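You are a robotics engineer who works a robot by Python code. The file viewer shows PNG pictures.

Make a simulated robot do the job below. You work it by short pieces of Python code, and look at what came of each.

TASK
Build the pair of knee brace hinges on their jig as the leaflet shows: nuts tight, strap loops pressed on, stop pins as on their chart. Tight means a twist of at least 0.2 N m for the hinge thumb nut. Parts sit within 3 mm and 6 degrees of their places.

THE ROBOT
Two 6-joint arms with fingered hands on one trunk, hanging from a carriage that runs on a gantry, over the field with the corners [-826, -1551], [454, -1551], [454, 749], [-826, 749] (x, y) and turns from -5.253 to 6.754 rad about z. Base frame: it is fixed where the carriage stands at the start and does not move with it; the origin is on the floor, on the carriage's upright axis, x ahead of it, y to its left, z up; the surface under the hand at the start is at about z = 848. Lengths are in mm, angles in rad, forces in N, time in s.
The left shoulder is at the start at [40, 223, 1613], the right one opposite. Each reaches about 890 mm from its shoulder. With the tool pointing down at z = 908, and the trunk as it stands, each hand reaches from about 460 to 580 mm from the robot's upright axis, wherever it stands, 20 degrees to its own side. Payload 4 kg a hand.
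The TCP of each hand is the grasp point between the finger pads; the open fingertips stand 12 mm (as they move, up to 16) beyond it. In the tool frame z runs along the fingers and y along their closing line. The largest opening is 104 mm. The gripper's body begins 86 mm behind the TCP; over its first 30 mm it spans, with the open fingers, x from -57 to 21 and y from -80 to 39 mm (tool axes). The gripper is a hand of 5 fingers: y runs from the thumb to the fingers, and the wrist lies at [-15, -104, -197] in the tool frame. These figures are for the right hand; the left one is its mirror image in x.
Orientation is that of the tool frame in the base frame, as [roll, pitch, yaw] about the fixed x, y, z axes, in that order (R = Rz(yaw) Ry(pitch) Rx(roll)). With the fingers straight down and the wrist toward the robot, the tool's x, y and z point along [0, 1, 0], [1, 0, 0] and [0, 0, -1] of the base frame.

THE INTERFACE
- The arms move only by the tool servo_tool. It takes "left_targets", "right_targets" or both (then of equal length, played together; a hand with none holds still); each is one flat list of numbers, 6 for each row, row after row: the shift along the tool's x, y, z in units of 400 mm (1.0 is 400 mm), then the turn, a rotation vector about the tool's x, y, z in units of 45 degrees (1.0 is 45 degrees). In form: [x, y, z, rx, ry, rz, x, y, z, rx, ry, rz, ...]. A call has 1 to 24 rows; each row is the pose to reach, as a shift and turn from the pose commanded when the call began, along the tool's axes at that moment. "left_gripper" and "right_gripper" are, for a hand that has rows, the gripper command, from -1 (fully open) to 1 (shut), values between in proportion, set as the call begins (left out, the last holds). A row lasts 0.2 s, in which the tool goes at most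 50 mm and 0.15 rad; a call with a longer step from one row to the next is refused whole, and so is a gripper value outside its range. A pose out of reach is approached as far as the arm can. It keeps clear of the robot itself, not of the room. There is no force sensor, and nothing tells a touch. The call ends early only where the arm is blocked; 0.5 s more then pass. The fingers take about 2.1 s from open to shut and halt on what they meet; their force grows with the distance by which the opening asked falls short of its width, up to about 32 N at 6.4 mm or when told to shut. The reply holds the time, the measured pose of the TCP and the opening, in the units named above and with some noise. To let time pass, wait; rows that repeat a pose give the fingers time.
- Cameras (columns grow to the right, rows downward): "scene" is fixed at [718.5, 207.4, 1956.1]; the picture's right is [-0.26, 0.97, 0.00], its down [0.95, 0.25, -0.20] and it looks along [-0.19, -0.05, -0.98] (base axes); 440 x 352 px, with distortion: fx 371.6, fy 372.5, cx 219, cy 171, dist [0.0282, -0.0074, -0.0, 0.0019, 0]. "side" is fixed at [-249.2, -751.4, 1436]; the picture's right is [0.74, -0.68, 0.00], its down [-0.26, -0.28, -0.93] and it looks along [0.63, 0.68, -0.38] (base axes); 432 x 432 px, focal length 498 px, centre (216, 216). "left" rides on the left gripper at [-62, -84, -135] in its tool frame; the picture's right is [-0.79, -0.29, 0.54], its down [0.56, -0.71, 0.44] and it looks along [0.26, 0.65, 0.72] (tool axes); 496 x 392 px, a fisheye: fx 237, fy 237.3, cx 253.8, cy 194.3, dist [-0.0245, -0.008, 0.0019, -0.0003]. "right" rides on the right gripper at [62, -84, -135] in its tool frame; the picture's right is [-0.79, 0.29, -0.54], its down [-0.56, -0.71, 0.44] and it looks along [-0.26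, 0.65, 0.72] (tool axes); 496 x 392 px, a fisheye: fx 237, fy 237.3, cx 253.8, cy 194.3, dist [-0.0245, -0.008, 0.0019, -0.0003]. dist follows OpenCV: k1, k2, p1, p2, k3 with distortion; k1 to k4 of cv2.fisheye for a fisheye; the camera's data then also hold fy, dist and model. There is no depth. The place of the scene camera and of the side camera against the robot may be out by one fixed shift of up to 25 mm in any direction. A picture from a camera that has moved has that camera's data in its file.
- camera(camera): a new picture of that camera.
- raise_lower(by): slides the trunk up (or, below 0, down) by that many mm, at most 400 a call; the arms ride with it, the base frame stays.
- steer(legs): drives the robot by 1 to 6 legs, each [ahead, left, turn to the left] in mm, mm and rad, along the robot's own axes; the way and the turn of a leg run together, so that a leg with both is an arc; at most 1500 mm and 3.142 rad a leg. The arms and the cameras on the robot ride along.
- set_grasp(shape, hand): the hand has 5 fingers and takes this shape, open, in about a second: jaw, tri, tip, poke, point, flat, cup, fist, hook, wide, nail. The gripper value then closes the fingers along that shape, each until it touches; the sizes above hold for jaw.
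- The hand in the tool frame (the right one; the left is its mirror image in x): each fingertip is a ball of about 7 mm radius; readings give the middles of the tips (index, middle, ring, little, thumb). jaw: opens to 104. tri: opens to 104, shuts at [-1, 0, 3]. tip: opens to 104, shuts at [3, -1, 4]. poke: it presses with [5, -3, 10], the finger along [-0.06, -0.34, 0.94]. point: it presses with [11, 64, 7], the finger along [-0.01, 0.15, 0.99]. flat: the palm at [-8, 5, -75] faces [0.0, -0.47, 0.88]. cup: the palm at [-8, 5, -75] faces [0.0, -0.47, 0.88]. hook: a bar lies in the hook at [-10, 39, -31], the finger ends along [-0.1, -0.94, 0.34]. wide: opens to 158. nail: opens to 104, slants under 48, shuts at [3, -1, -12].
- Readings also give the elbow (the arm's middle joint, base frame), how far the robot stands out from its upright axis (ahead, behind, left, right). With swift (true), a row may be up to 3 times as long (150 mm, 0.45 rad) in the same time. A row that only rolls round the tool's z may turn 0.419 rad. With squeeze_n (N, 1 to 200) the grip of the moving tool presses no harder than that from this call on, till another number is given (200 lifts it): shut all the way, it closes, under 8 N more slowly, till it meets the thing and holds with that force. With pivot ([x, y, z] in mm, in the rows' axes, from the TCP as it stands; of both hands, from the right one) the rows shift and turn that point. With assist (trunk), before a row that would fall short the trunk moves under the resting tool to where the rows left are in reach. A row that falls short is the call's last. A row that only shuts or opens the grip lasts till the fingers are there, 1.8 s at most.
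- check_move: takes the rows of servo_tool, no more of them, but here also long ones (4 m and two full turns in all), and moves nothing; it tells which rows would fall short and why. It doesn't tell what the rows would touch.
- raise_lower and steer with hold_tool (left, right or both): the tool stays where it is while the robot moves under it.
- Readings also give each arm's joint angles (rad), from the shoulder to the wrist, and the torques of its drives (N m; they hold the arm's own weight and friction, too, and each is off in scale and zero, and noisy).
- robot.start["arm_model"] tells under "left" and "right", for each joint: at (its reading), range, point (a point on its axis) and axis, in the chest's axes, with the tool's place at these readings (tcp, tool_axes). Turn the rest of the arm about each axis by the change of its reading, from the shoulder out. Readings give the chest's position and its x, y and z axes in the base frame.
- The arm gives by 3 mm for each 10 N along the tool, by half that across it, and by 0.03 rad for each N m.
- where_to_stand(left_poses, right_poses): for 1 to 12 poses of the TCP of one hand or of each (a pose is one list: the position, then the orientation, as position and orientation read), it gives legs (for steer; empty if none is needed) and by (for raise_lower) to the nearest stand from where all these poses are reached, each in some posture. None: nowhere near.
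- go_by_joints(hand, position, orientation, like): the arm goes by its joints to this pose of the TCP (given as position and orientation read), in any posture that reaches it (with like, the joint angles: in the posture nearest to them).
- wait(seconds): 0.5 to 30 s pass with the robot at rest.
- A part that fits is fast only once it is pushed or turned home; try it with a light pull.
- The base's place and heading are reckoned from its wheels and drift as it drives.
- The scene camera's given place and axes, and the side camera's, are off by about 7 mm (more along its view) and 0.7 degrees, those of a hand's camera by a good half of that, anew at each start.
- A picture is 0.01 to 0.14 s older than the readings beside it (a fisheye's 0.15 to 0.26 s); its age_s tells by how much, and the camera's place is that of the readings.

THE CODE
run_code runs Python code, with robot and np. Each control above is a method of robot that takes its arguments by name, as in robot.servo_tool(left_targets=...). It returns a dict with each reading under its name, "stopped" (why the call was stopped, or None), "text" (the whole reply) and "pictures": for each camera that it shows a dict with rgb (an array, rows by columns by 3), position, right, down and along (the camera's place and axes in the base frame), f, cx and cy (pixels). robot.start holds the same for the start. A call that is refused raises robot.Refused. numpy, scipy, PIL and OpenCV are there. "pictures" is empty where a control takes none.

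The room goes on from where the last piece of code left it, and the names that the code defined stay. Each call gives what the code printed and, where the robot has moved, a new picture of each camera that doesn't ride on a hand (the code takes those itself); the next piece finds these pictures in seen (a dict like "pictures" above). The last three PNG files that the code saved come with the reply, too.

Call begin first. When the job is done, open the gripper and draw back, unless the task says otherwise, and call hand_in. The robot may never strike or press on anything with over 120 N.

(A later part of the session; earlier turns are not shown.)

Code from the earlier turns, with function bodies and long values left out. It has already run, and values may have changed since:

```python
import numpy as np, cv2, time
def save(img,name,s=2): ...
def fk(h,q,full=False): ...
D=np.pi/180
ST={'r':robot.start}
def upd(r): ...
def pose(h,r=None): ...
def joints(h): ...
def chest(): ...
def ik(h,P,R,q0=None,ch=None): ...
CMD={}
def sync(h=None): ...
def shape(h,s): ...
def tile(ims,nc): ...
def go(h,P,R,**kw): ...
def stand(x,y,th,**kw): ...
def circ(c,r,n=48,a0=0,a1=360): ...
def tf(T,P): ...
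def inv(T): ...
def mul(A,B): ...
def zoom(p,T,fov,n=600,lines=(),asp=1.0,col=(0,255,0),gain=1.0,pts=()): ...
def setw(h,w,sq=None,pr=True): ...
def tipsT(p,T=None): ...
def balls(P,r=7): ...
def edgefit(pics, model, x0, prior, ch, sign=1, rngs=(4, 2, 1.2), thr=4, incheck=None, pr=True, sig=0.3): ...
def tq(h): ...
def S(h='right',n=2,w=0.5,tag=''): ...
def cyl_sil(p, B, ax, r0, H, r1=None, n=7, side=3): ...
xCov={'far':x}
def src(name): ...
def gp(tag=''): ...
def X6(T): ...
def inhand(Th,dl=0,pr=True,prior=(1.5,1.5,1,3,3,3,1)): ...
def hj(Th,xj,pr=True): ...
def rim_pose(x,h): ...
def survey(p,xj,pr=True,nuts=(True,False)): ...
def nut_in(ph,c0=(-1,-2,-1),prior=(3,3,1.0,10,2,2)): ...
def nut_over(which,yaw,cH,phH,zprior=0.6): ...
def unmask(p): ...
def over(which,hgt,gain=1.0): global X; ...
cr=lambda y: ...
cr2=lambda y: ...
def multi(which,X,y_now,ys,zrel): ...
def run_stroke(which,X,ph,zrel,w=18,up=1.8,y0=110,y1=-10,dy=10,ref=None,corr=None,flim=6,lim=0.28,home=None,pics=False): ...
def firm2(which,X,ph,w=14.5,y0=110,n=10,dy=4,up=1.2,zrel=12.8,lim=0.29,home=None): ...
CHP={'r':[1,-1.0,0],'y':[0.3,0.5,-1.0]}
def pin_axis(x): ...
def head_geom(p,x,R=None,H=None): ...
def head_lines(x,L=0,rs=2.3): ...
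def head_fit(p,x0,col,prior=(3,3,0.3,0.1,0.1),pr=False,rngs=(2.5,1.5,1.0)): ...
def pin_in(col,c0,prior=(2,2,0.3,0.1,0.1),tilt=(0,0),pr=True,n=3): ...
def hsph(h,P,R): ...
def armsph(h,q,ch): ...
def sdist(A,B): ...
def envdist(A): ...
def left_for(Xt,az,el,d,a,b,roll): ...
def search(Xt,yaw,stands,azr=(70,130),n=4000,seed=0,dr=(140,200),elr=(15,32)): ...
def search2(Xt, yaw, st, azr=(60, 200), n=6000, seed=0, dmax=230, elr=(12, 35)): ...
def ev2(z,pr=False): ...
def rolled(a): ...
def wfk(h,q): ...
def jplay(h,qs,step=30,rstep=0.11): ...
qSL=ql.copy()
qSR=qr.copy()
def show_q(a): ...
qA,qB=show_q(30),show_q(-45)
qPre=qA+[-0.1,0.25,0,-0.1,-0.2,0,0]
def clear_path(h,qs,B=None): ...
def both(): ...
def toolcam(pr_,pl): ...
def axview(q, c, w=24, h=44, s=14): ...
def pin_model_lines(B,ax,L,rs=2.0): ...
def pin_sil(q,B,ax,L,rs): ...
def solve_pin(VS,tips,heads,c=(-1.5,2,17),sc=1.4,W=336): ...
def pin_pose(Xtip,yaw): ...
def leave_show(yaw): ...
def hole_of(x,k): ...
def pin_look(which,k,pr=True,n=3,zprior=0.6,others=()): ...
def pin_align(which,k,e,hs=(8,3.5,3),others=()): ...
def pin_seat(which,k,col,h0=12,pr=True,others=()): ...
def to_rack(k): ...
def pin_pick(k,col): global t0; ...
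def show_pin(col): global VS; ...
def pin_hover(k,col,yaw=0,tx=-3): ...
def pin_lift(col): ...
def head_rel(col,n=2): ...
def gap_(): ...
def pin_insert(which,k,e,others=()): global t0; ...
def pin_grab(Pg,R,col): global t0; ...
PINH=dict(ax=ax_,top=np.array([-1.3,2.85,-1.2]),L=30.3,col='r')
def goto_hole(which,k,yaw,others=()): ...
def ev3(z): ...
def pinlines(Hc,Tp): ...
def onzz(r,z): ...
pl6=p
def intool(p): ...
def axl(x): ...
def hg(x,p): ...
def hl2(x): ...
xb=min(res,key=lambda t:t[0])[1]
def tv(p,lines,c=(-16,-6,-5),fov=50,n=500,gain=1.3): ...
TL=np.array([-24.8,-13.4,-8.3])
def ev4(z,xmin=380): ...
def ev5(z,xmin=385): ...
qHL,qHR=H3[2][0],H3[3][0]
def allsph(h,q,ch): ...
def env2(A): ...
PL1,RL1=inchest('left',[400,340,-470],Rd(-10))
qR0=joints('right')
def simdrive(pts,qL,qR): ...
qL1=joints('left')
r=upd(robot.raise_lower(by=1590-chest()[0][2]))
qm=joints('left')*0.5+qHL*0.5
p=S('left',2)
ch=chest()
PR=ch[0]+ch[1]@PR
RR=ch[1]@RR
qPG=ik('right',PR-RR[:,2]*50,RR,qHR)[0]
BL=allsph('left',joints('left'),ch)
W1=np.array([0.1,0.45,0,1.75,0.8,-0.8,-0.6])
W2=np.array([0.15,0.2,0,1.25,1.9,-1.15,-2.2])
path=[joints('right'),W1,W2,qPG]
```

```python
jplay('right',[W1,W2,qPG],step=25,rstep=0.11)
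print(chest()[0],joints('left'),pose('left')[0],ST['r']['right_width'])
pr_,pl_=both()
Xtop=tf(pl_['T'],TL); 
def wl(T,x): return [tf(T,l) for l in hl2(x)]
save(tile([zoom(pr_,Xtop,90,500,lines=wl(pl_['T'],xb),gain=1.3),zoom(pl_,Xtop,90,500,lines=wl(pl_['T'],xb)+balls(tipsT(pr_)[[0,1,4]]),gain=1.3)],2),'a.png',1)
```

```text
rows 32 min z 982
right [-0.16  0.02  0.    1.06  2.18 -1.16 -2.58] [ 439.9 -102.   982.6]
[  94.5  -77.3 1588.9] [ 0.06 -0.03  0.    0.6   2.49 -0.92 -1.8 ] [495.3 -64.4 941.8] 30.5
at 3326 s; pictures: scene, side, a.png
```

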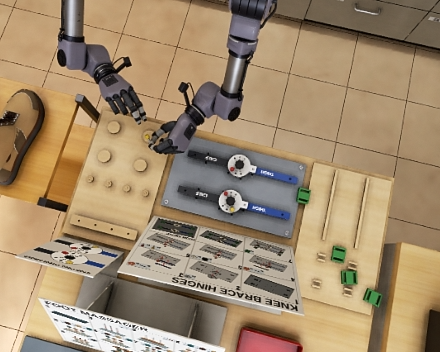

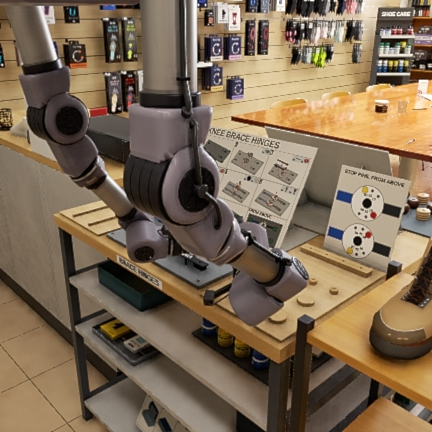

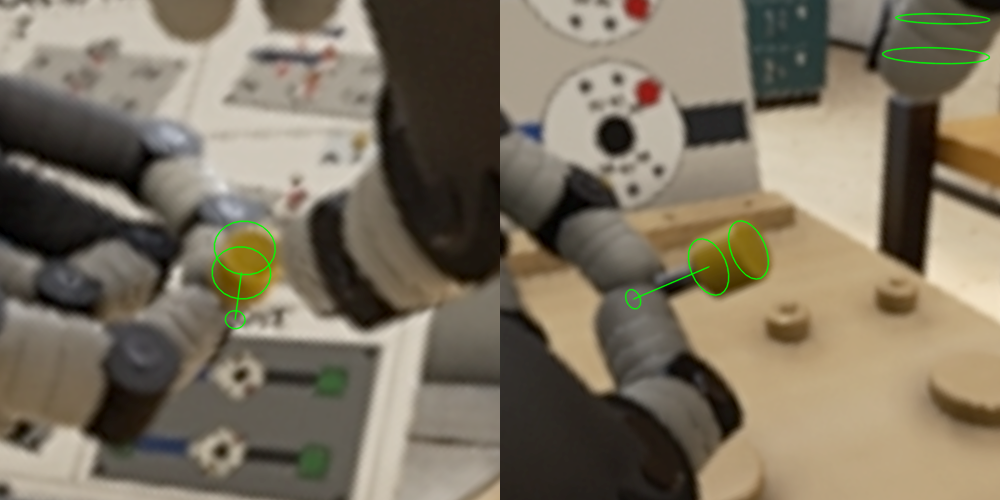

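```python
def ho_fit(pr_,pl_,pr=True):
    global xb
    ql=intool(pl_); x,ob=edgefit([ql],hg,xb,(1.5,1.5,1.5,4,4),CHP['y'],1,rngs=(2,1.2),thr=6,pr=False); xl=x
    Trl=mul(inv(pr_['T']),pl_['T']); top=tf(Trl,xl[:3]); ax=Trl[1]@axl(xl)
    qr=intool(pr_); qr['occ']=pr_['occ']; vl=(xl[:3]-ql['position']); vl=Trl[1]@(vl/np.linalg.norm(vl))
    def g(y,p):
        G=cyl_sil(p,top+y[:3]+y[3]*vl-ax*9.7,ax,5.5,9.7,n=11,side=3); return G[0],G[1],G[2],np.ones(len(G[0]),bool)
    y,ob2=edgefit([qr],g,np.zeros(4),(1.2,1.2,1.2,2.5),CHP['y'],1,rngs=(3.5,2.5,1.2),thr=6,pr=False)
    t2=top+y[:3]+y[3]*vl
    if pr: print('left fit',xl,'n',ob[0][2].sum(),'| top in right by left cam',top,'axis',-ax,'| corr',y,'n',ob2[0][2].sum(),'-> top',t2)
    e1=np.cross(ax,[1,0,0.]); e1/=np.linalg.norm(e1); e2=np.cross(ax,e1); a=np.linspace(0,2*np.pi,25)[:,None]; c=lambda C,r: C+r*(np.cos(a)*e1+np.sin(a)*e2)
    L=[tf(pr_['T'],l) for l in (c(t2,5.5),c(t2-9.7*ax,5.5))]; X=tf(pr_['T'],t2-5*ax)
    tp=tipsT(pr_)[[0,1,4]]; d=(tp-pl_['position']); sil=[]
    for C,v in zip(tp,d):
        v=v/np.linalg.norm(v); u1=np.cross(v,[0,0,1.]); u1/=np.linalg.norm(u1); u2=np.cross(v,u1); sil.append(C+7.5*(np.cos(a)*u1+np.sin(a)*u2))
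    save(tile([zoom(pr_,X,60,500,lines=L,gain=1.3),zoom(pl_,X,70,500,lines=wl(pl_['T'],xl)+sil,gain=1.3)],2),'a.png',1)
    return t2,-ax,top
t2,a2,t1=ho_fit(pr_,pl_)
Rr_=CMD['right'][1]; d=t2-np.array([-1.6,2.3,-1.2+22]); print(d)
go('right',CMD['right'][0]+Rr_@d,Rr_,step=6,verbose=False)
pr_,pl_=both(); t2,a2,t1=ho_fit(pr_,pl_); print(joints('right'),np.array(ST['r']['right_fingertips'])[[0,1,4]])
```

```text
left fit [-24.65 -13.43  -7.78  30.52  -7.43] n 29 | top in right by left cam [-4.41  0.43 49.84] axis [-0.11 -0.13  0.99] | corr [ 0.5  -0.3   0.63 -0.14] n 28 -> top [-3.79  0.18 50.4 ]
[-2.19 -2.12 29.6 ]
left fit [-24.72 -13.66  -8.22  30.69  -8.91] n 24 | top in right by left cam [-2.4   4.13 20.79] axis [-0.13 -0.14  0.98] | corr [ 0.44 -0.1   0.72 -0.07] n 27 -> top [-1.9   4.06 21.48]
[-0.03 -0.    0.    0.83  2.2  -1.2  -2.68] [[  7.8  21.9   3.9]
 [-10.1  21.9   3.7]
 [ -0.5 -22.1   3.1]]
at 3329 s; pictures: scene, side, a.png
```

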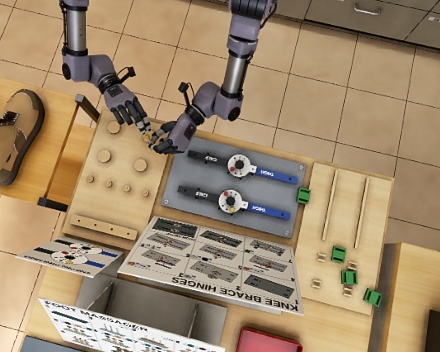

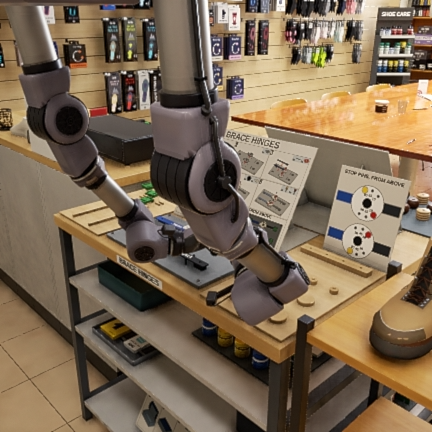

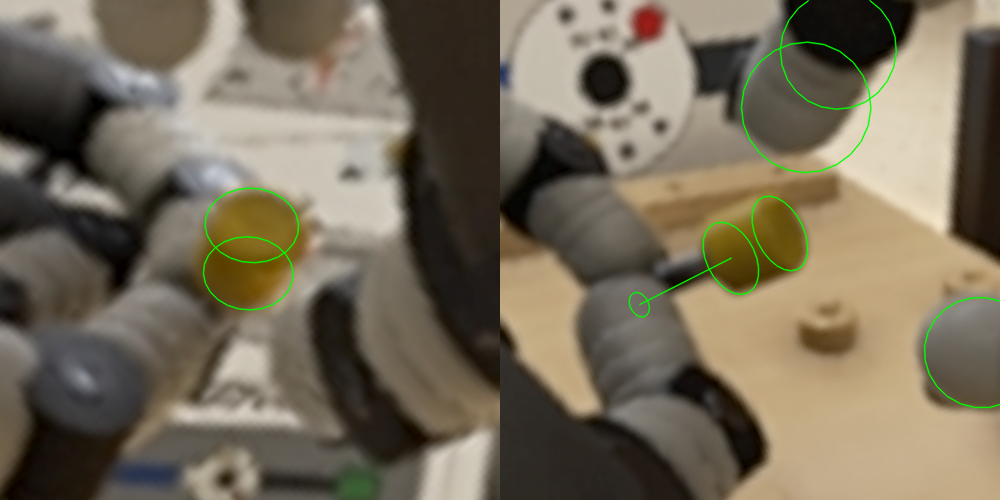

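```python
setw('right',21,sq=200,pr=False)
d=np.array([-1.4,2.9,20])-np.array([-0.9,3.1,8]); go('right',CMD['right'][0]+Rr_@d,Rr_,step=3,verbose=False)
pr_,pl_=both(); t2,a2,t1=ho_fit(pr_,pl_); print(joints('right'),np.array(ST['r']['right_fingertips'])[[0,1,4]])
```

```text
left fit [-24.58 -13.42  -7.88  29.21  -9.48] n 17 | top in right by left cam [-1.38  2.61  6.05] axis [-0.12 -0.17  0.98] | corr [ 0.56 -0.18  0.83 -0.16] n 20 -> top [-0.68  2.48  6.81]
[ 0.04 -0.01  0.    0.7   2.21 -1.23 -2.73] [[  7.4  18.1   3.4]
 [ -9.8  16.3   2.9]
 [  0.1 -19.3   3.4]]
at 3332 s; pictures: scene, side, a.png
```

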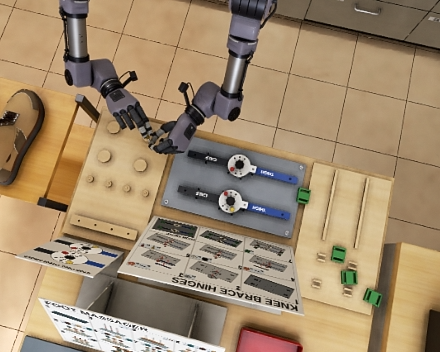

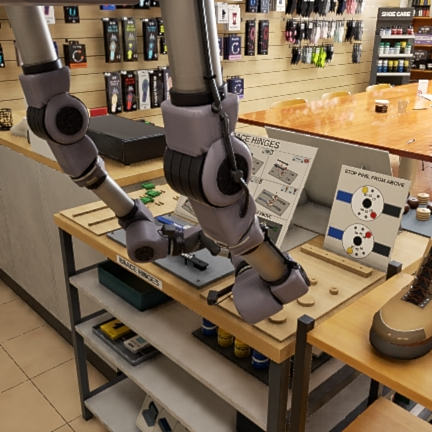

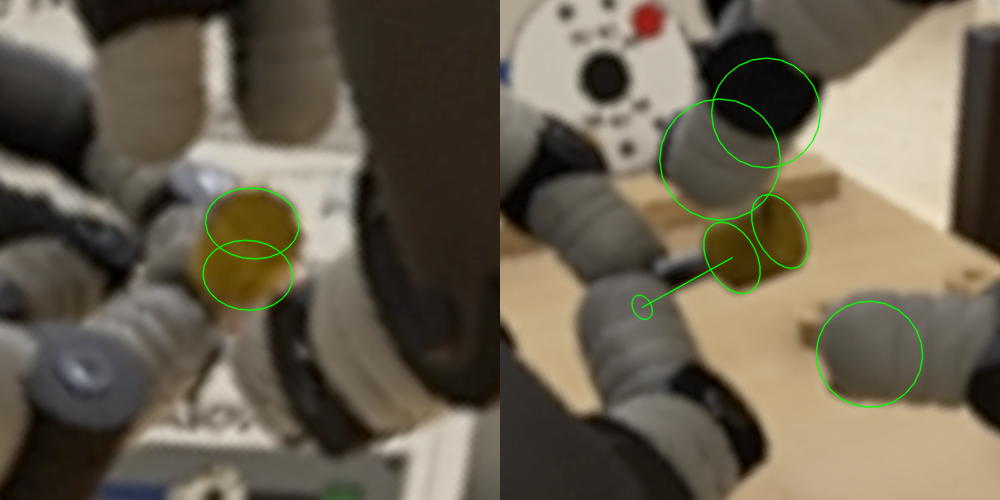

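```python
d=np.array([-0.9,2.1,6.3])-np.array([-0.9,2.7,-0.9]); go('right',CMD['right'][0]+Rr_@d,Rr_,step=2,verbose=False)
pr_,pl_=both(); t2,a2,t1=ho_fit(pr_,pl_); print(joints('right'),np.array(ST['r']['right_fingertips'])[[0,1,4]],np.array(ST['r']['left_fingertips'])[[0,4]])
```

```text
left fit [-24.99 -14.03  -9.21  33.66  -6.63] n 4 | top in right by left cam [-2.18  3.36 -0.04] axis [-0.13 -0.08  0.99] | corr [ 0.56 -0.84  0.21 -0.34] n 15 -> top [-1.34  2.64  0.02]
[ 0.09 -0.02  0.    0.6   2.22 -1.25 -2.77] [[  7.4  18.1   3.4]
 [ -9.8  16.3   2.9]
 [  0.1 -19.3   3.4]] [[ -5.7   4.  -10.8]
 [ -1.3  -6.2 -13.1]]
at 3334 s; pictures: scene, side, a.png
```

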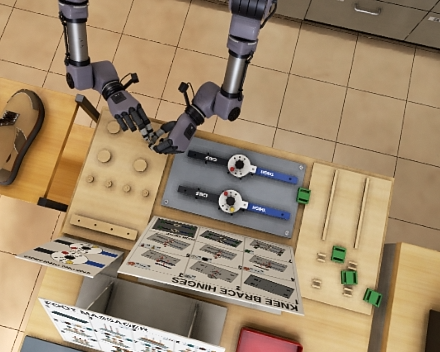

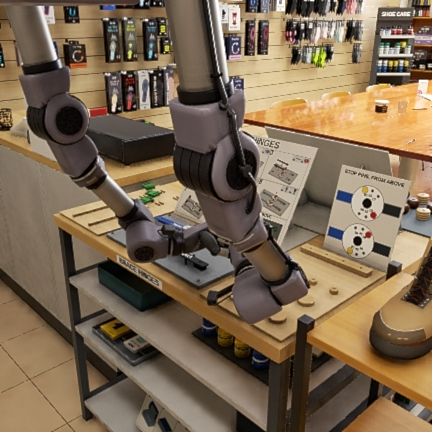

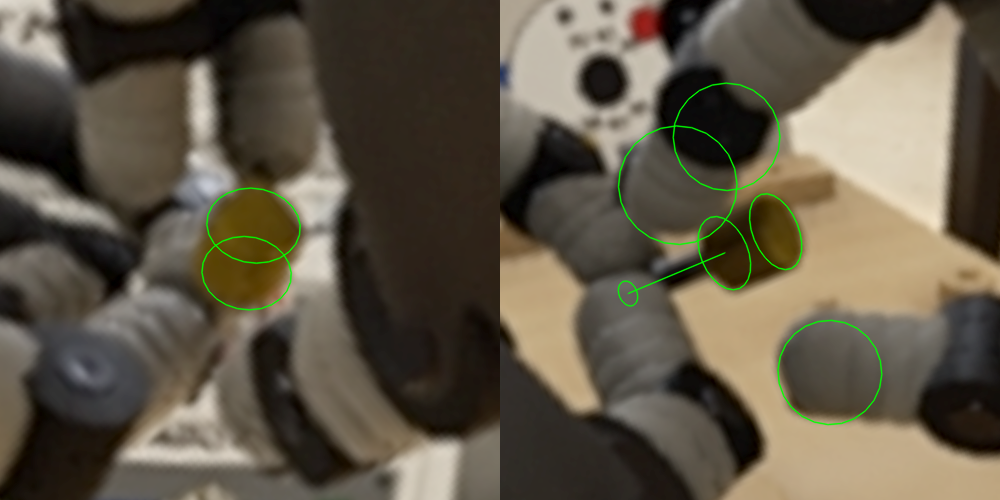

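```python
src('pin_grab')
ims=[]
for w in (13,8):
    setw('right',w,sq=4); print('   left',np.array(ST['r']['left_fingertips'])[[0,4]].tolist()); pr_,pl_=both(); X=tf(pr_['T'],[-1.5,2,6]); ims+=[zoom(pr_,X,50,400,gain=1.6),zoom(pl_,X,60,400,gain=1.5)]
save(tile(ims,2),'a.png',1)
```

```text
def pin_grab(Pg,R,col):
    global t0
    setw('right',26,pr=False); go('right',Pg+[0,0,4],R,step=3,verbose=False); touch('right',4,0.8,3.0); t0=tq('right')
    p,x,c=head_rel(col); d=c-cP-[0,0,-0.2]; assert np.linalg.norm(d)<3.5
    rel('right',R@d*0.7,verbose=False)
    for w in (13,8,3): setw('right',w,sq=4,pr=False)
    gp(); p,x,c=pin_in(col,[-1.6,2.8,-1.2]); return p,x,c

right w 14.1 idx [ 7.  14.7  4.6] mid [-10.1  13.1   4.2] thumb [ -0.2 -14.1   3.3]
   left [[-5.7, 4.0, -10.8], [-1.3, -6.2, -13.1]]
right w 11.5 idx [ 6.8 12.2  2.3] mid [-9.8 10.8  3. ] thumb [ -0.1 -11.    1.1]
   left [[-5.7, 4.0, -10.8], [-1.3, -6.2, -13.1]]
at 3338 s; pictures: scene, side, a.png
```

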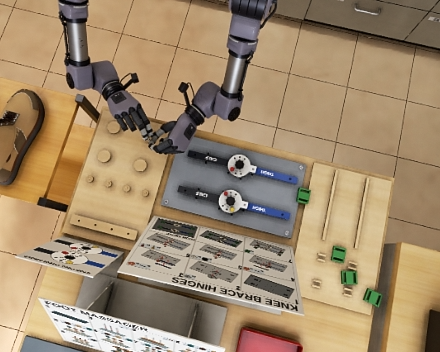

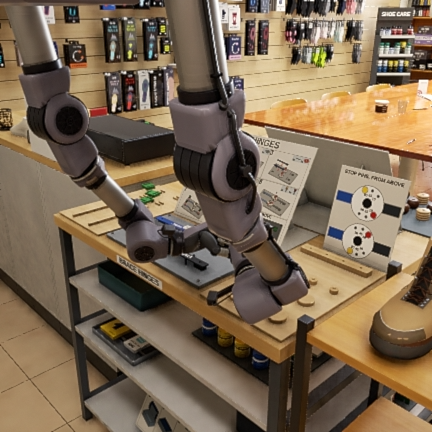

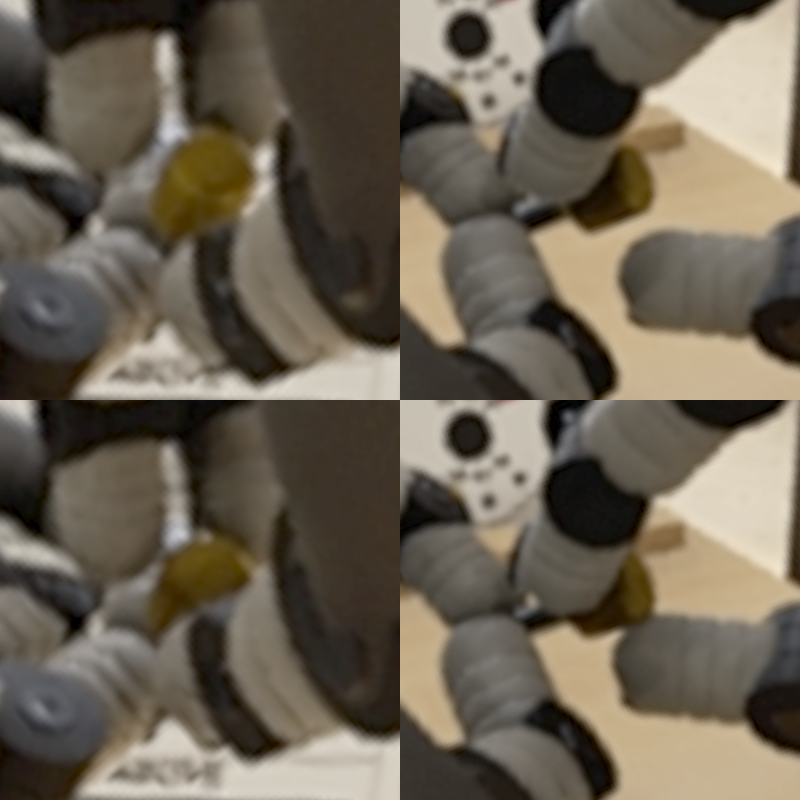

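```python
go('right',CMD['right'][0]+Rr_@[0,0.4,1.6],Rr_,step=0.8,verbose=False); ims=[]
pr_,pl_=both(); X=tf(pr_['T'],[-1.5,2,6]); ims+=[zoom(pr_,X,50,400,gain=1.6),zoom(pl_,X,60,400,gain=1.5)]; print(np.array(ST['r']['right_fingertips'])[[0,1,4]].tolist(),'   left',np.array(ST['r']['left_fingertips'])[[0,4]].tolist())
setw('right',3,sq=4); print('   left',np.array(ST['r']['left_fingertips'])[[0,4]].tolist()); pr_,pl_=both(); X=tf(pr_['T'],[-1.5,2,6]); ims+=[zoom(pr_,X,50,400,gain=1.6),zoom(pl_,X,60,400,gain=1.5)]
save(tile(ims,2),'a.png',1); t0=tq('right'); gp()
```

```text
[[6.8, 12.2, 2.3], [-9.8, 10.8, 3.0], [-0.1, -11.0, 1.1]]    left [[-5.7, 4.0, -10.8], [0.5, -6.4, -14.6]]
right w 11.5 idx [ 6.8 12.2  2.3] mid [-9.8 10.8  3. ] thumb [ -0.1 -11.    1.1]
   left [[-5.7, 4.0, -10.8], [0.5, -6.4, -14.6]]
 gap 22.2 w 11.3 [6.8, 12.2, 2.3, -10.4, 10.3, 2.6, -0.1, -11.0, 1.1] F [0. 0. 0.]
at 3341 s; pictures: scene, side, a.png
```

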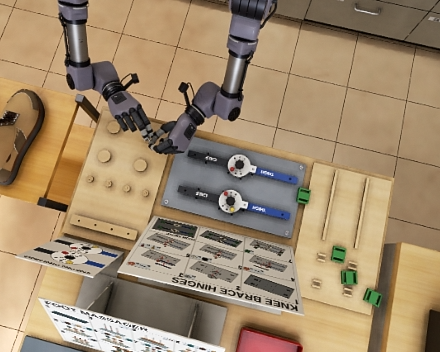

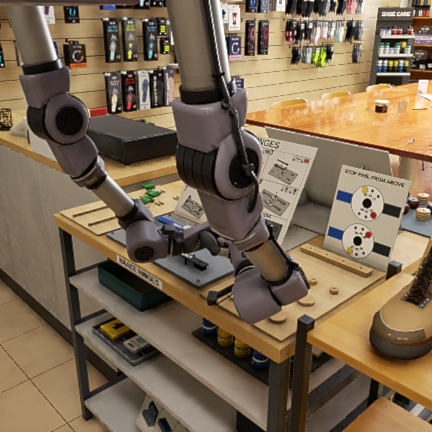

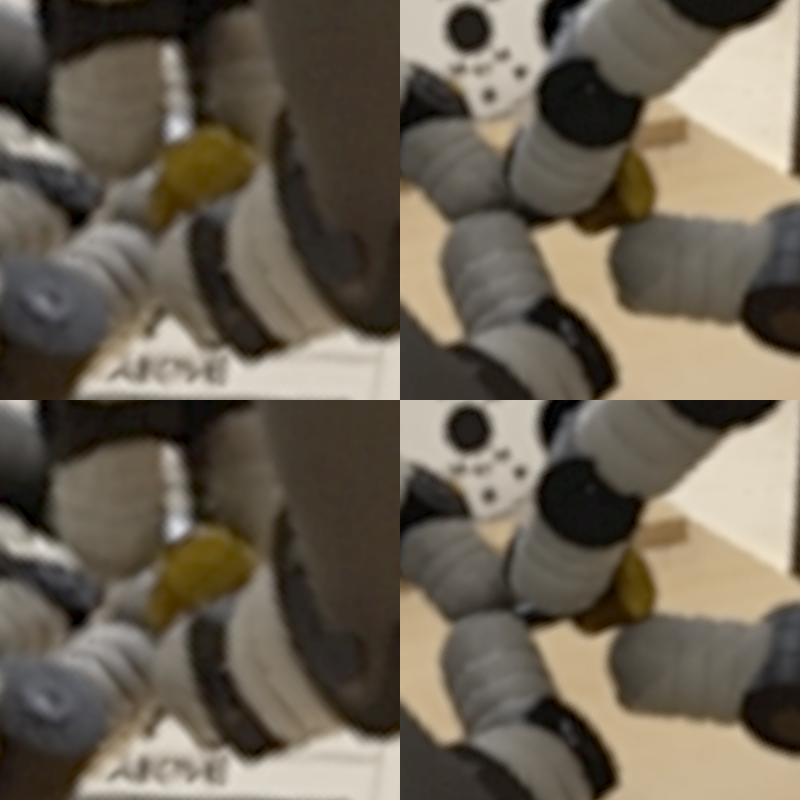

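```python
pr_=S('right',3); pl_=S('left',5,0); q=toolcam(pr_,pl_); print('left cam in right tool',q['position'])
c=np.array([-1.,0,5]); im,pj=axview(q,c,50,44,14); im=(255*(im/255.)**(1/1.4)).astype(np.uint8); im2=im.copy()
a=np.linspace(0,2*np.pi,25)[:,None]
def drawl(im,L,col=(0,255,0)):
    for l in L: cv2.polylines(im,[(pj(l)*16).round().astype(np.int32)],False,col,1,cv2.LINE_AA,4)
tp=np.array(ST['r']['right_fingertips'])[[0,1,4]]; sil=[]
for C in tp:
    v=C-q['position']; v/=np.linalg.norm(v); u1=np.cross(v,[0,0,1.]); u1/=np.linalg.norm(u1); u2=np.cross(v,u1); sil.append(C+7.*(np.cos(a)*u1+np.sin(a)*u2))
drawl(im2,sil); drawl(im2,[circ([-1.3,2.6,-1],5.5,24),circ([-2.3,1.6,8.7],5.5,24)],(255,0,255))
save(tile([im,im2],2),'a.png',1)
```

```text
left cam in right tool [117.98  53.77 -64.84]
at 3341 s; pictures: scene, side, a.png
```

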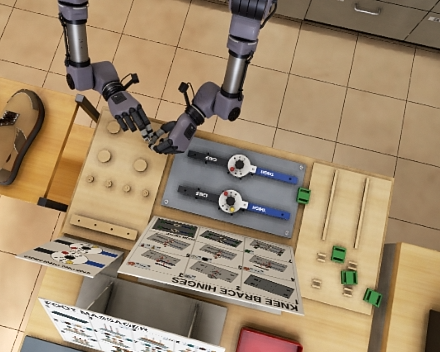

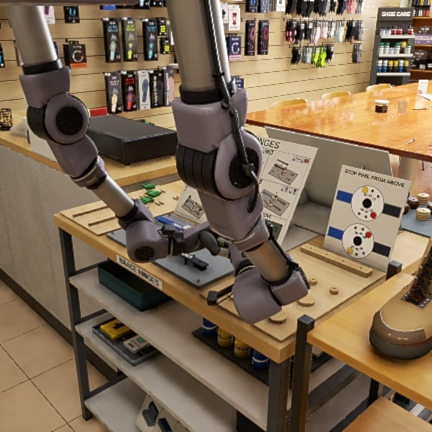

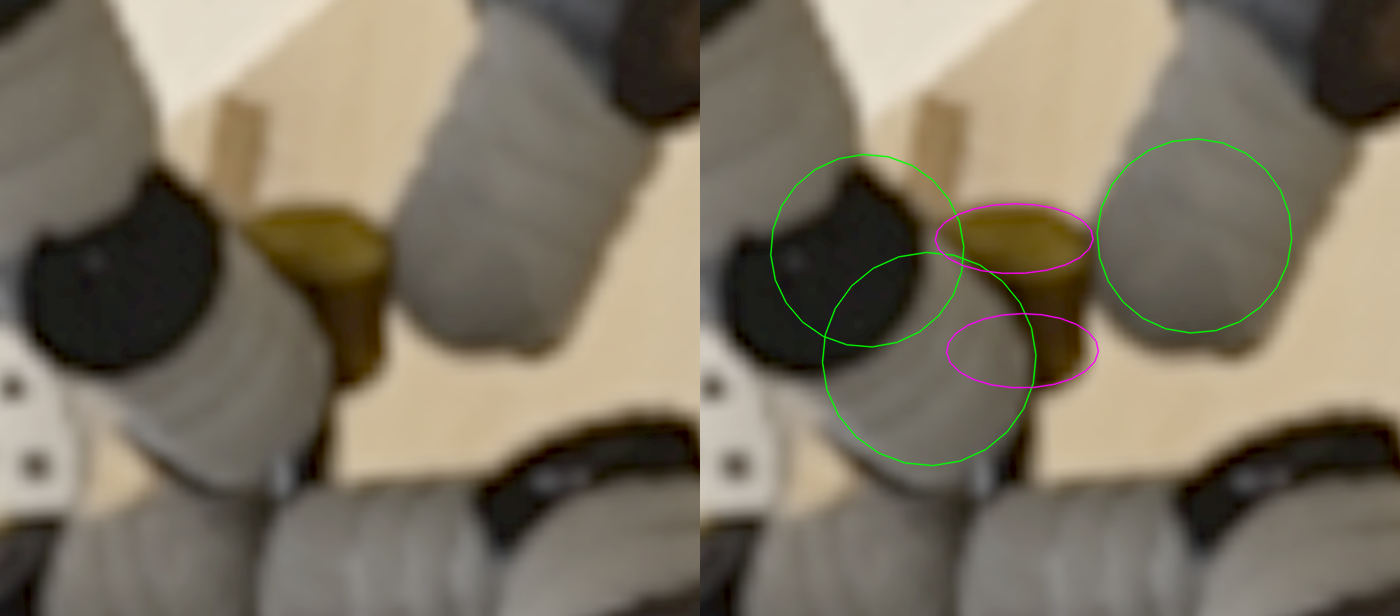

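```python
def lv():
    pr_=S('right',2); pl_=S('left',3,0); q=toolcam(pr_,pl_); im,pj=axview(q,[-1,0,9],50,50,9); im=(255*(im/255.)**(1/1.3)).astype(np.uint8)
    return [im,zoom(pr_,tf(pr_['T'],[-1.5,2,6]),50,450,gain=1.6)]
setw('right',0,sq=5); gp()
setw('left',7,sq=5); ims=lv(); gp()
save(tile(ims,2),'a.png',1)
```

```text
right w 11.3 idx [ 6.8 12.2  2.3] mid [-10.4  10.3   2.6] thumb [ -0.1 -11.    1.1]
 gap 22.2 w 11.3 [6.8, 12.2, 2.3, -10.4, 10.3, 2.6, -0.1, -11.0, 1.1] F [0.  0.1 0.1]
left w 8.0 idx [ -6.9   9.3 -11. ] mid [ 10.3  -3.5 -47.4] thumb [  0.  -11.1 -14.4]
 gap 21.1 w 9.5 [5.7, 11.4, 2.5, -10.2, 9.1, 3.9, 0.1, -10.8, 1.3] F [ 0.7  1.  -0.3]
at 3345 s; pictures: scene, side, a.png
```

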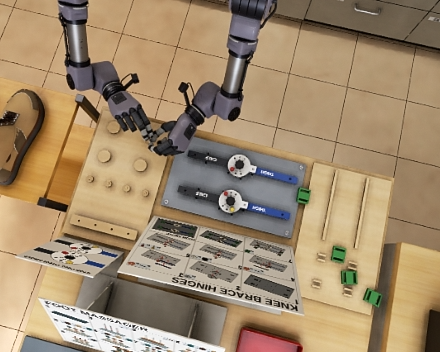

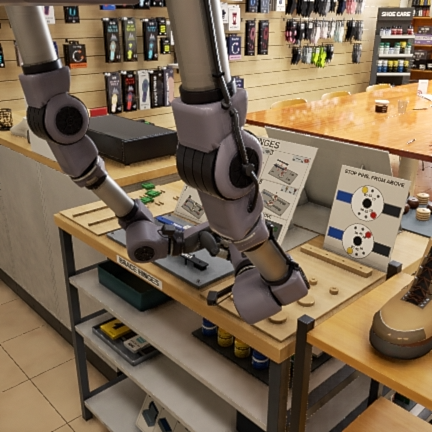

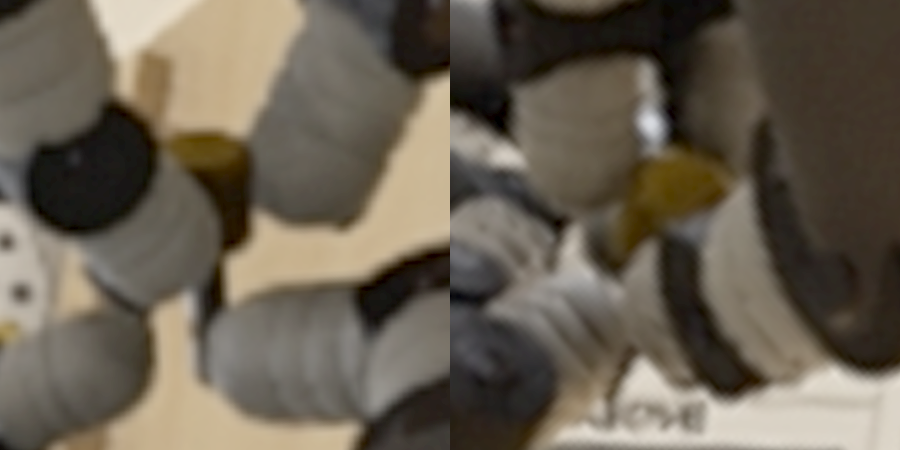

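```python
setw('left',18,sq=5); ims=lv(); gp()
go('right',CMD['right'][0]-Rr_[:,2]*20,Rr_,step=4,verbose=False); ims+=lv(); gp()
save(tile(ims,2),'a.png',1)
```

```text
left w 15.6 idx [ -6.9  15.6 -11.3] mid [ 10.3  -3.5 -47.4] thumb [  0.1 -17.  -13.1]
 gap 21.1 w 8.7 [5.7, 11.4, 2.5, -10.2, 9.1, 3.9, 0.1, -10.8, 1.3] F [ 1.1  1.2 -0.7]
 gap 21.1 w 8.7 [5.7, 11.4, 2.5, -10.2, 9.1, 3.9, 0.1, -10.8, 1.3] F [ 1.2  1.5 -0.9]
at 3349 s; pictures: scene, side, a.png
```

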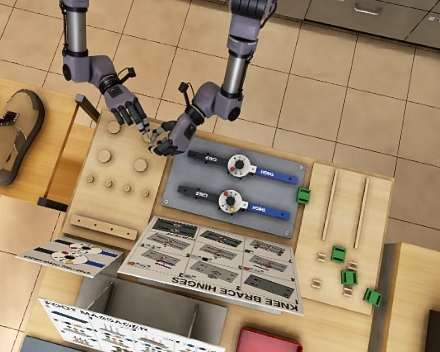

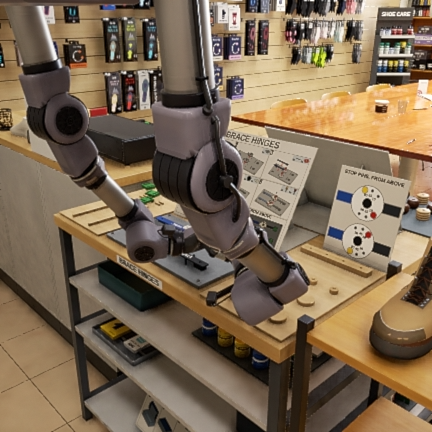

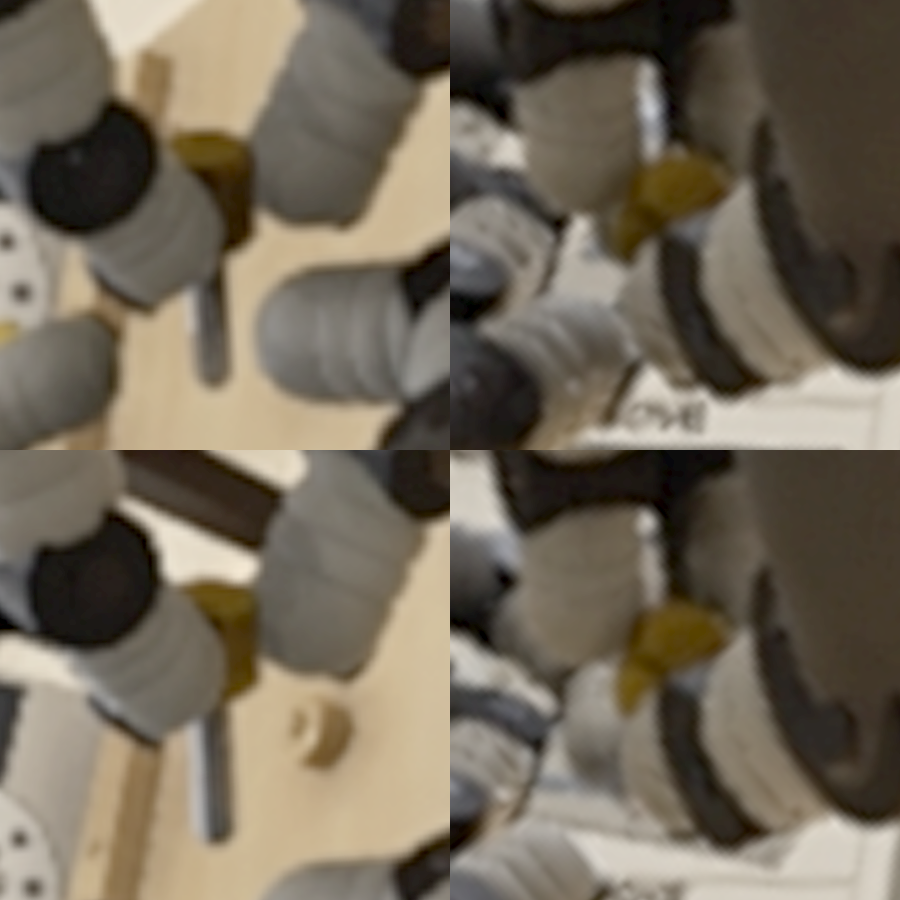

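```python
print(qPre,qA,qSR,qB,qSL,PINH)
ch=chest(); BL=allsph('left',joints('left'),ch)
path=[joints('right'),qPG,W2,qPre]
for a,b in zip(path[:-1],path[1:]):
    for t in np.linspace(0,1,5)[1:]:
        q=a+(b-a)*t; P,R=wfk('right',q); A=allsph('right',q,ch); print(P.round(),R[:,2].round(2),env2(A),round(sdist(A,BL)))
BR=allsph('right',qPre,ch); a=joints('left')
for t in np.linspace(0,1,7)[1:]:
    q=a+(np.array(qSL)-a)*t; P,R=wfk('left',q); A=allsph('left',q,ch); print('L',P.round(),env2(A),round(sdist(A,BR)))
```

```text
[-0.15  0.26  0.    2.23  1.66 -1.15 -1.43] [-0.05  0.01  0.    2.33  1.86 -1.15 -1.43] [ 0.11  0.07  0.    2.29  1.87 -1.39 -1.74] [ 0.29 -0.01  0.    2.36  1.67 -1.84 -2.12] [ 0.14 -0.05  0.    2.27  2.01 -0.96 -1.64] {'ax': array([ 0.  , -0.07,  1.  ]), 'top': array([-1.15,  2.8 , -1.2 ]), 'L': 30.3, 'col': 'r'}
[455. -89. 968.] [ 0.64  0.6  -0.48] [ 44. 999. 312.  34. 481.] 8
[450. -94. 972.] [ 0.64  0.6  -0.48] [ 48. 999. 316.  39. 478.] 16
[445. -98. 976.] [ 0.64  0.6  -0.48] [ 53. 999. 321.  45. 473.] 23
[ 440. -102.  982.] [ 0.64  0.6  -0.48] [ 58. 999. 326.  51. 467.] 32
[ 485. -122. 1003.] [ 0.63  0.62 -0.47] [ 63. 999. 282.  35. 471.] 40
[ 528. -144. 1029.] [ 0.62  0.63 -0.48] [ 89. 999. 238.  61. 475.] 77
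[ 571. -167. 1058.] [ 0.61  0.62 -0.49] [119. 999. 246.  91. 478.] 127
[ 611. -192. 1091.] [ 0.61  0.6  -0.51] [155. 999. 999. 137. 480.] 182
[ 593. -182. 1137.] [ 0.57  0.64 -0.51] [201. 999. 999. 176. 469.] 202
[ 566. -169. 1185.] [ 0.53  0.68 -0.52] [251. 999. 999. 219. 456.] 225
[ 531. -156. 1236.] [ 0.48  0.7  -0.53] [303. 999. 999. 268. 442.] 256
[ 488. -141. 1288.] [ 0.44  0.72 -0.53] [358. 999. 999. 323. 428.] 284
L [ 565.  -70. 1034.] [ 64. 154. 192. 265. 865.] 218
L [ 611.  -74. 1139.] [132. 169. 999. 303. 865.] 151
L [ 629.  -77. 1251.] [214. 209. 999. 378. 866.] 112
L [ 619.  -77. 1361.] [304. 266. 999. 438. 866.] 90
L [ 584.  -75. 1464.] [353. 318. 999. 496. 866.] 104
L [ 525.  -72. 1553.] [396. 388. 999. 506. 866.] 136
at 3349 s; pictures: none, as the robot has not moved
```

```python
jplay('right',[qPG,W2],step=20); BR=allsph('right',joints('right'),chest()); c_=clear_path('left',[qSL],BR); print(c_)
if c_[0]<30: jplay('right',[qPre],step=25)
jplay('left',[qSL]); shape('left','tri')
r=upd(robot.raise_lower(by=-90)); sync(); jplay('right',[qPre],step=25)
r=upd(robot.raise_lower(by=1423-chest()[0][2])); sync(); print(chest()[0]); gp()
Bl=np.r_[hsph('left',*CMD['left']),armsph('left',joints('left'),chest())]; c_=clear_path('right',[qPre,qA,qSR,qB],Bl); print(c_); assert c_[0]>=28 and c_[1]>20
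jplay('right',[qA]); vs=[both()]; jplay('right',[qSR]); vs.append(both()); jplay('right',[qB]); vs.append(both())
VS=[toolcam(*v_) for v_ in vs]; save(tile([axview(q,[-1.5,2,17])[0] for q in VS],3),'a.png',1.4); print(ST['r']['right_fingertips'])
```

```text
rows 12 min z 975
right [ 0.15  0.2   0.    1.25  1.9  -1.15 -2.2 ] [ 611.1 -190.9 1091.6]
(75, 16)
rows 22 min z 965
left [ 0.15 -0.05  0.    2.26  2.02 -0.96 -1.64] [ 526.5  -71.5 1553.7]
left tri 96.4 [[-11.0, 53.4, 4.6], [9.8, 53.7, 3.4], [25.8, -7.2, -55.8], [42.3, -10.3, -61.1], [0.0, -56.7, 2.1]]
rows 10 min z 1024
right [-0.16  0.27  0.    2.24  1.66 -1.14 -1.43] [ 487.6 -143.6 1201. ]
[  94.9  -78.1 1419. ]
 gap 20.8 w 8.9 [5.7, 11.4, 2.5, -9.7, 9.9, 3.1, -0.1, -10.1, 1.4] F [ 4.1 18.5 -9.8]
(35, 188)
rows 6 min z 1148
right [-0.05  0.    0.    2.33  1.85 -1.16 -1.42] [ 476.9  -73.9 1273.5]
rows 5 min z 1272
right [ 0.1   0.07  0.    2.29  1.87 -1.4  -1.74] [ 476.   -75.  1271.8]
rows 8 min z 1273
right [ 0.29 -0.02  0.    2.36  1.66 -1.85 -2.12] [ 478.4  -74.8 1273.6]
[[5.9, 10.5, 3.5], [-9.7, 9.8, 4.4], [-27.1, -5.4, -61.0], [-42.1, -9.0, -67.0], [-0.1, -10.1, 1.4]]
at 3372 s; pictures: scene, side, a.png
```

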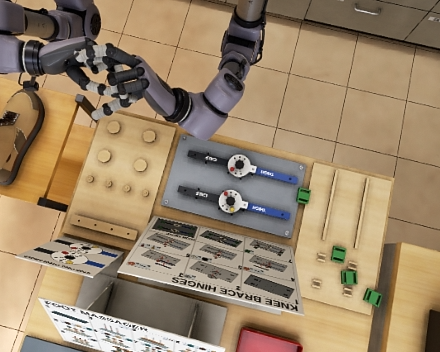

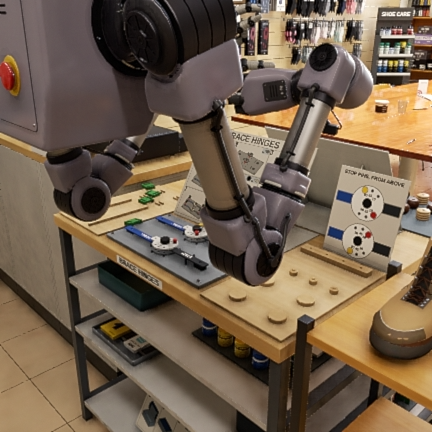

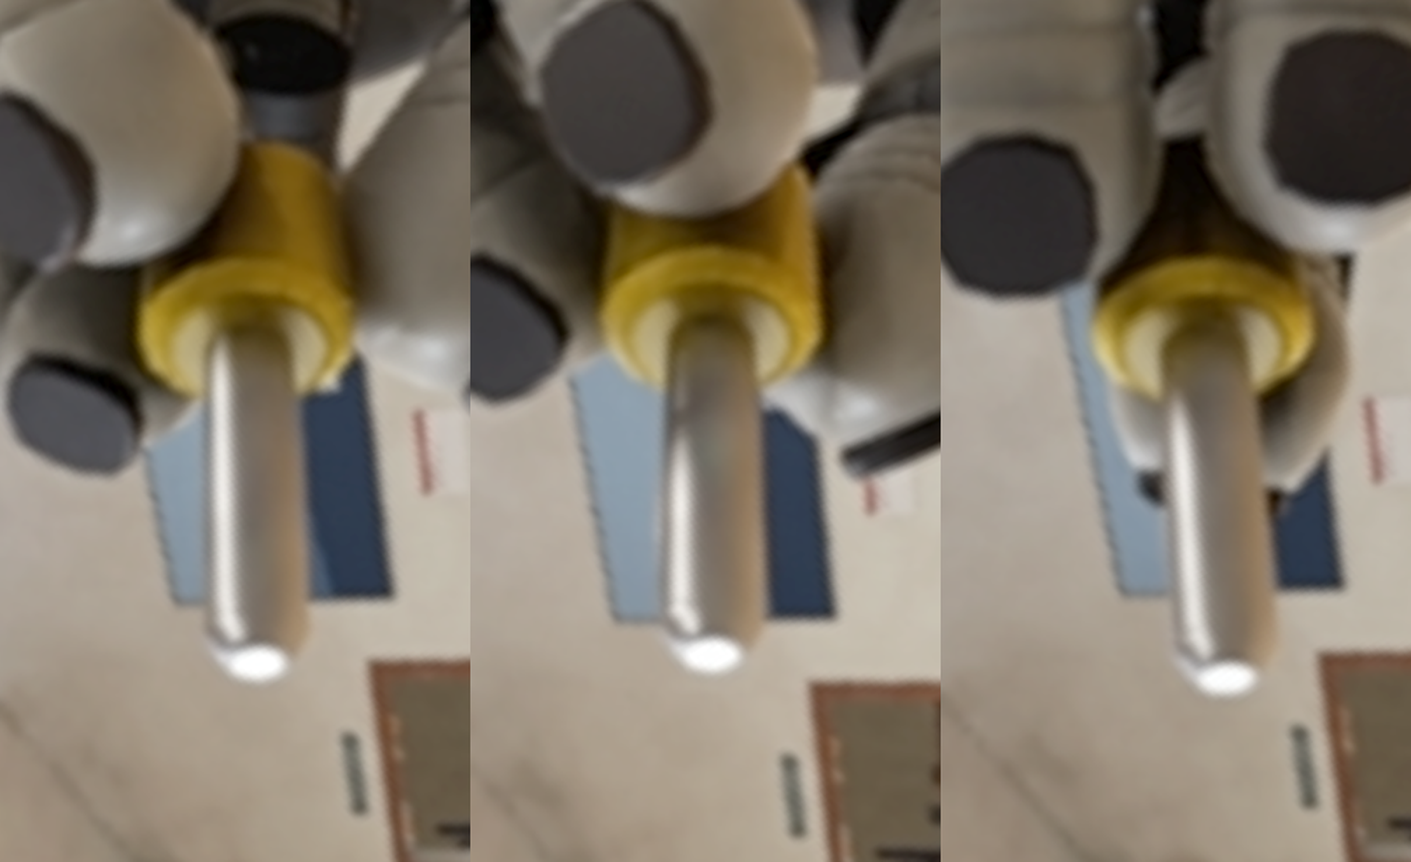

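```python
B,Tp_,ax=solve_pin(VS,[(257,661),(712,653),(1226,677)],[(246,332),(712,322),(1204,330)])
src('pin_in'); print(xCov, hole_of(xCov['near'],0) if 'near' in xCov else None)
```

```text
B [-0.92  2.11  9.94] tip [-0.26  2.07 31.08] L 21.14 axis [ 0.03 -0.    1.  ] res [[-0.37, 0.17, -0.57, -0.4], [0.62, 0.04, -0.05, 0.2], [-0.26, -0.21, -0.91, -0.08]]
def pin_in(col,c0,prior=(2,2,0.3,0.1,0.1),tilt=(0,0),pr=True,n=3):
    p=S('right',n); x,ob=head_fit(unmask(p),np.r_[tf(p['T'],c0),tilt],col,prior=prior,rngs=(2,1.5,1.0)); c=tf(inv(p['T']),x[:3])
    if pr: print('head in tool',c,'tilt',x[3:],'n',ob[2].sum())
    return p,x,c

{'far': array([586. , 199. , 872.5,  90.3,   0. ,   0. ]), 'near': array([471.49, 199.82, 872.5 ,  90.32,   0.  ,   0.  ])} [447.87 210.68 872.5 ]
at 3372 s; pictures: none, as the robot has not moved
```

```python
PINH.update(ax=np.array([0.03,0,1.])/np.linalg.norm([0.03,0,1.]),top=np.array([-1.2,2.1,-0.2]),L=30.5,col='y')
stand(-100,200,30*D)
p,x,e,xh=goto_hole('near',0,85,others=(5,)); gp()
Hh=hole_of(x,0); tipw=tf(p['T'],PINH['top']+PINH['L']*PINH['ax'])
save(tile([zoom(p,Hh+[0,0,22],110,500,gain=1.3),zoom(p,Hh+[0,0,22],110,500,lines=[circ(Hh,2.6,16),circ(tipw,2,12)]+head_lines(xh),gain=1.3)],2),'a.png',1)
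```

```text
drive None [-104.3, 201.3, 0.527] [-101.2, 201.3, 1421.5]
drive None [-143.5, 205.3, 0.523] [-142.9, 201.2, 1421.1]
[ 0.02  0.79  0.    1.75  1.32 -1.25 -0.88] 7.307801065485515e-13 0.7554022173332999
(36, 74)
rows 30 min z 980
right [ 0.02  0.79  0.    1.75  1.32 -1.24 -0.88] [447.3  81.9 982.8]
drive None [-138.7, 329.8, 0.529] [-141.3, 331.0, 1420.9]
resync [-0.26 -0.12 -0.48] [0.01 0.1  0.24]
(np.float32(263.50665), np.float64(2.0), np.float64(-1.5), 0) [True, True, True, True, True, False]
tip-hole [-1.45 -0.54 23.35] head in tool [-0.31  2.32 -0.22] n 15 cover [473.03 199.59 872.67  89.88  -0.3    0.43]
 gap 19.6 w 7.4 [5.9, 10.5, 3.5, -9.6, 8.5, 4.3, 0.2, -10.1, 2.4] F [ -4.6   9.1 -16.3]
at 3391 s; pictures: scene, side, a.png
```

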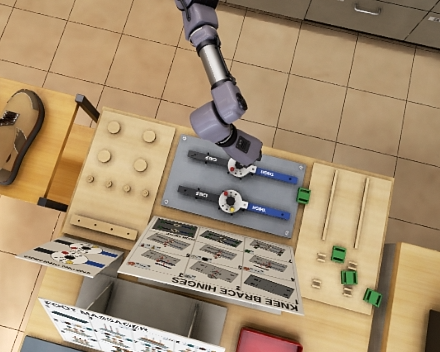

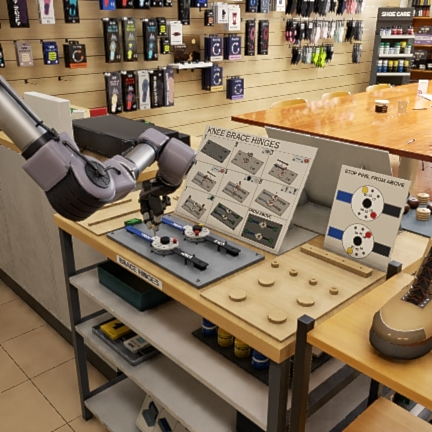

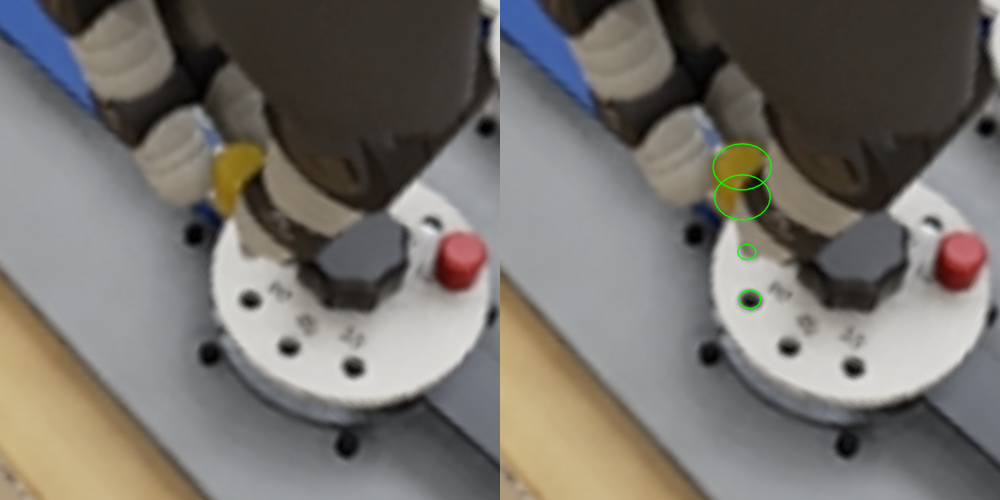

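```python
PINH['top']=np.array([-0.6,2.3,-0.3]); p,x,e,xh=pin_look('near',0,others=(5,))
p,x,e,xh,ok=pin_insert('near',0,e,others=(5,)); print(ok)
Hh=hole_of(x,0); save(tile([zoom(p,Hh+[0,0,10],90,500,gain=1.3),zoom(p,Hh+[0,0,10],90,500,lines=[circ(Hh,2.6,16)]+head_lines(xh),gain=1.3)],2),'a.png',1)
```

```text
tip-hole [-2.03 -0.26 23.44] head in tool [-0.27  2.21 -0.31] n 15 cover [473.03 199.6  872.67  89.9   -0.29   0.4 ]
tip-hole [0.02 0.36 9.63] head in tool [-0.37  2.28 -0.31] n 15 cover [472.01 199.74 872.54  89.87  -0.14  -0.14]
tip-hole [-0.11 -0.02  3.12] head in tool [-0.33  2.31 -0.31] n 14 cover [471.82 200.46 872.17  89.88  -0.2    0.11]
tip-hole [-0.14  0.01  3.16] head in tool [-0.2   2.27 -0.31] n 14 cover [471.77 200.43 872.13  89.9   -0.18   0.04]
touch 905.0:-3.2 904.4:-2.1 903.8:-1.4 903.2:-0.9 902.6:1.6 902.0:0.8 901.4:1.4 900.8:2.8 F [-0.06 -0.07  2.8 ] read [448.8 207.  901.7] HIT
 gap 19.6 w 7.9 [5.9, 10.5, 3.5, -10.4, 8.8, 2.5, -0.2, -9.9, 1.4] F [0.3 0.5 0.7]
tip-hole [ 0.94 -0.98 -1.09] head in tool [-0.62  2.68 -0.3 ] n 16 cover [472.89 199.99 872.67  89.79  -0.22  -0.31]
NOT IN
False
at 3400 s; pictures: scene, side, a.png
```

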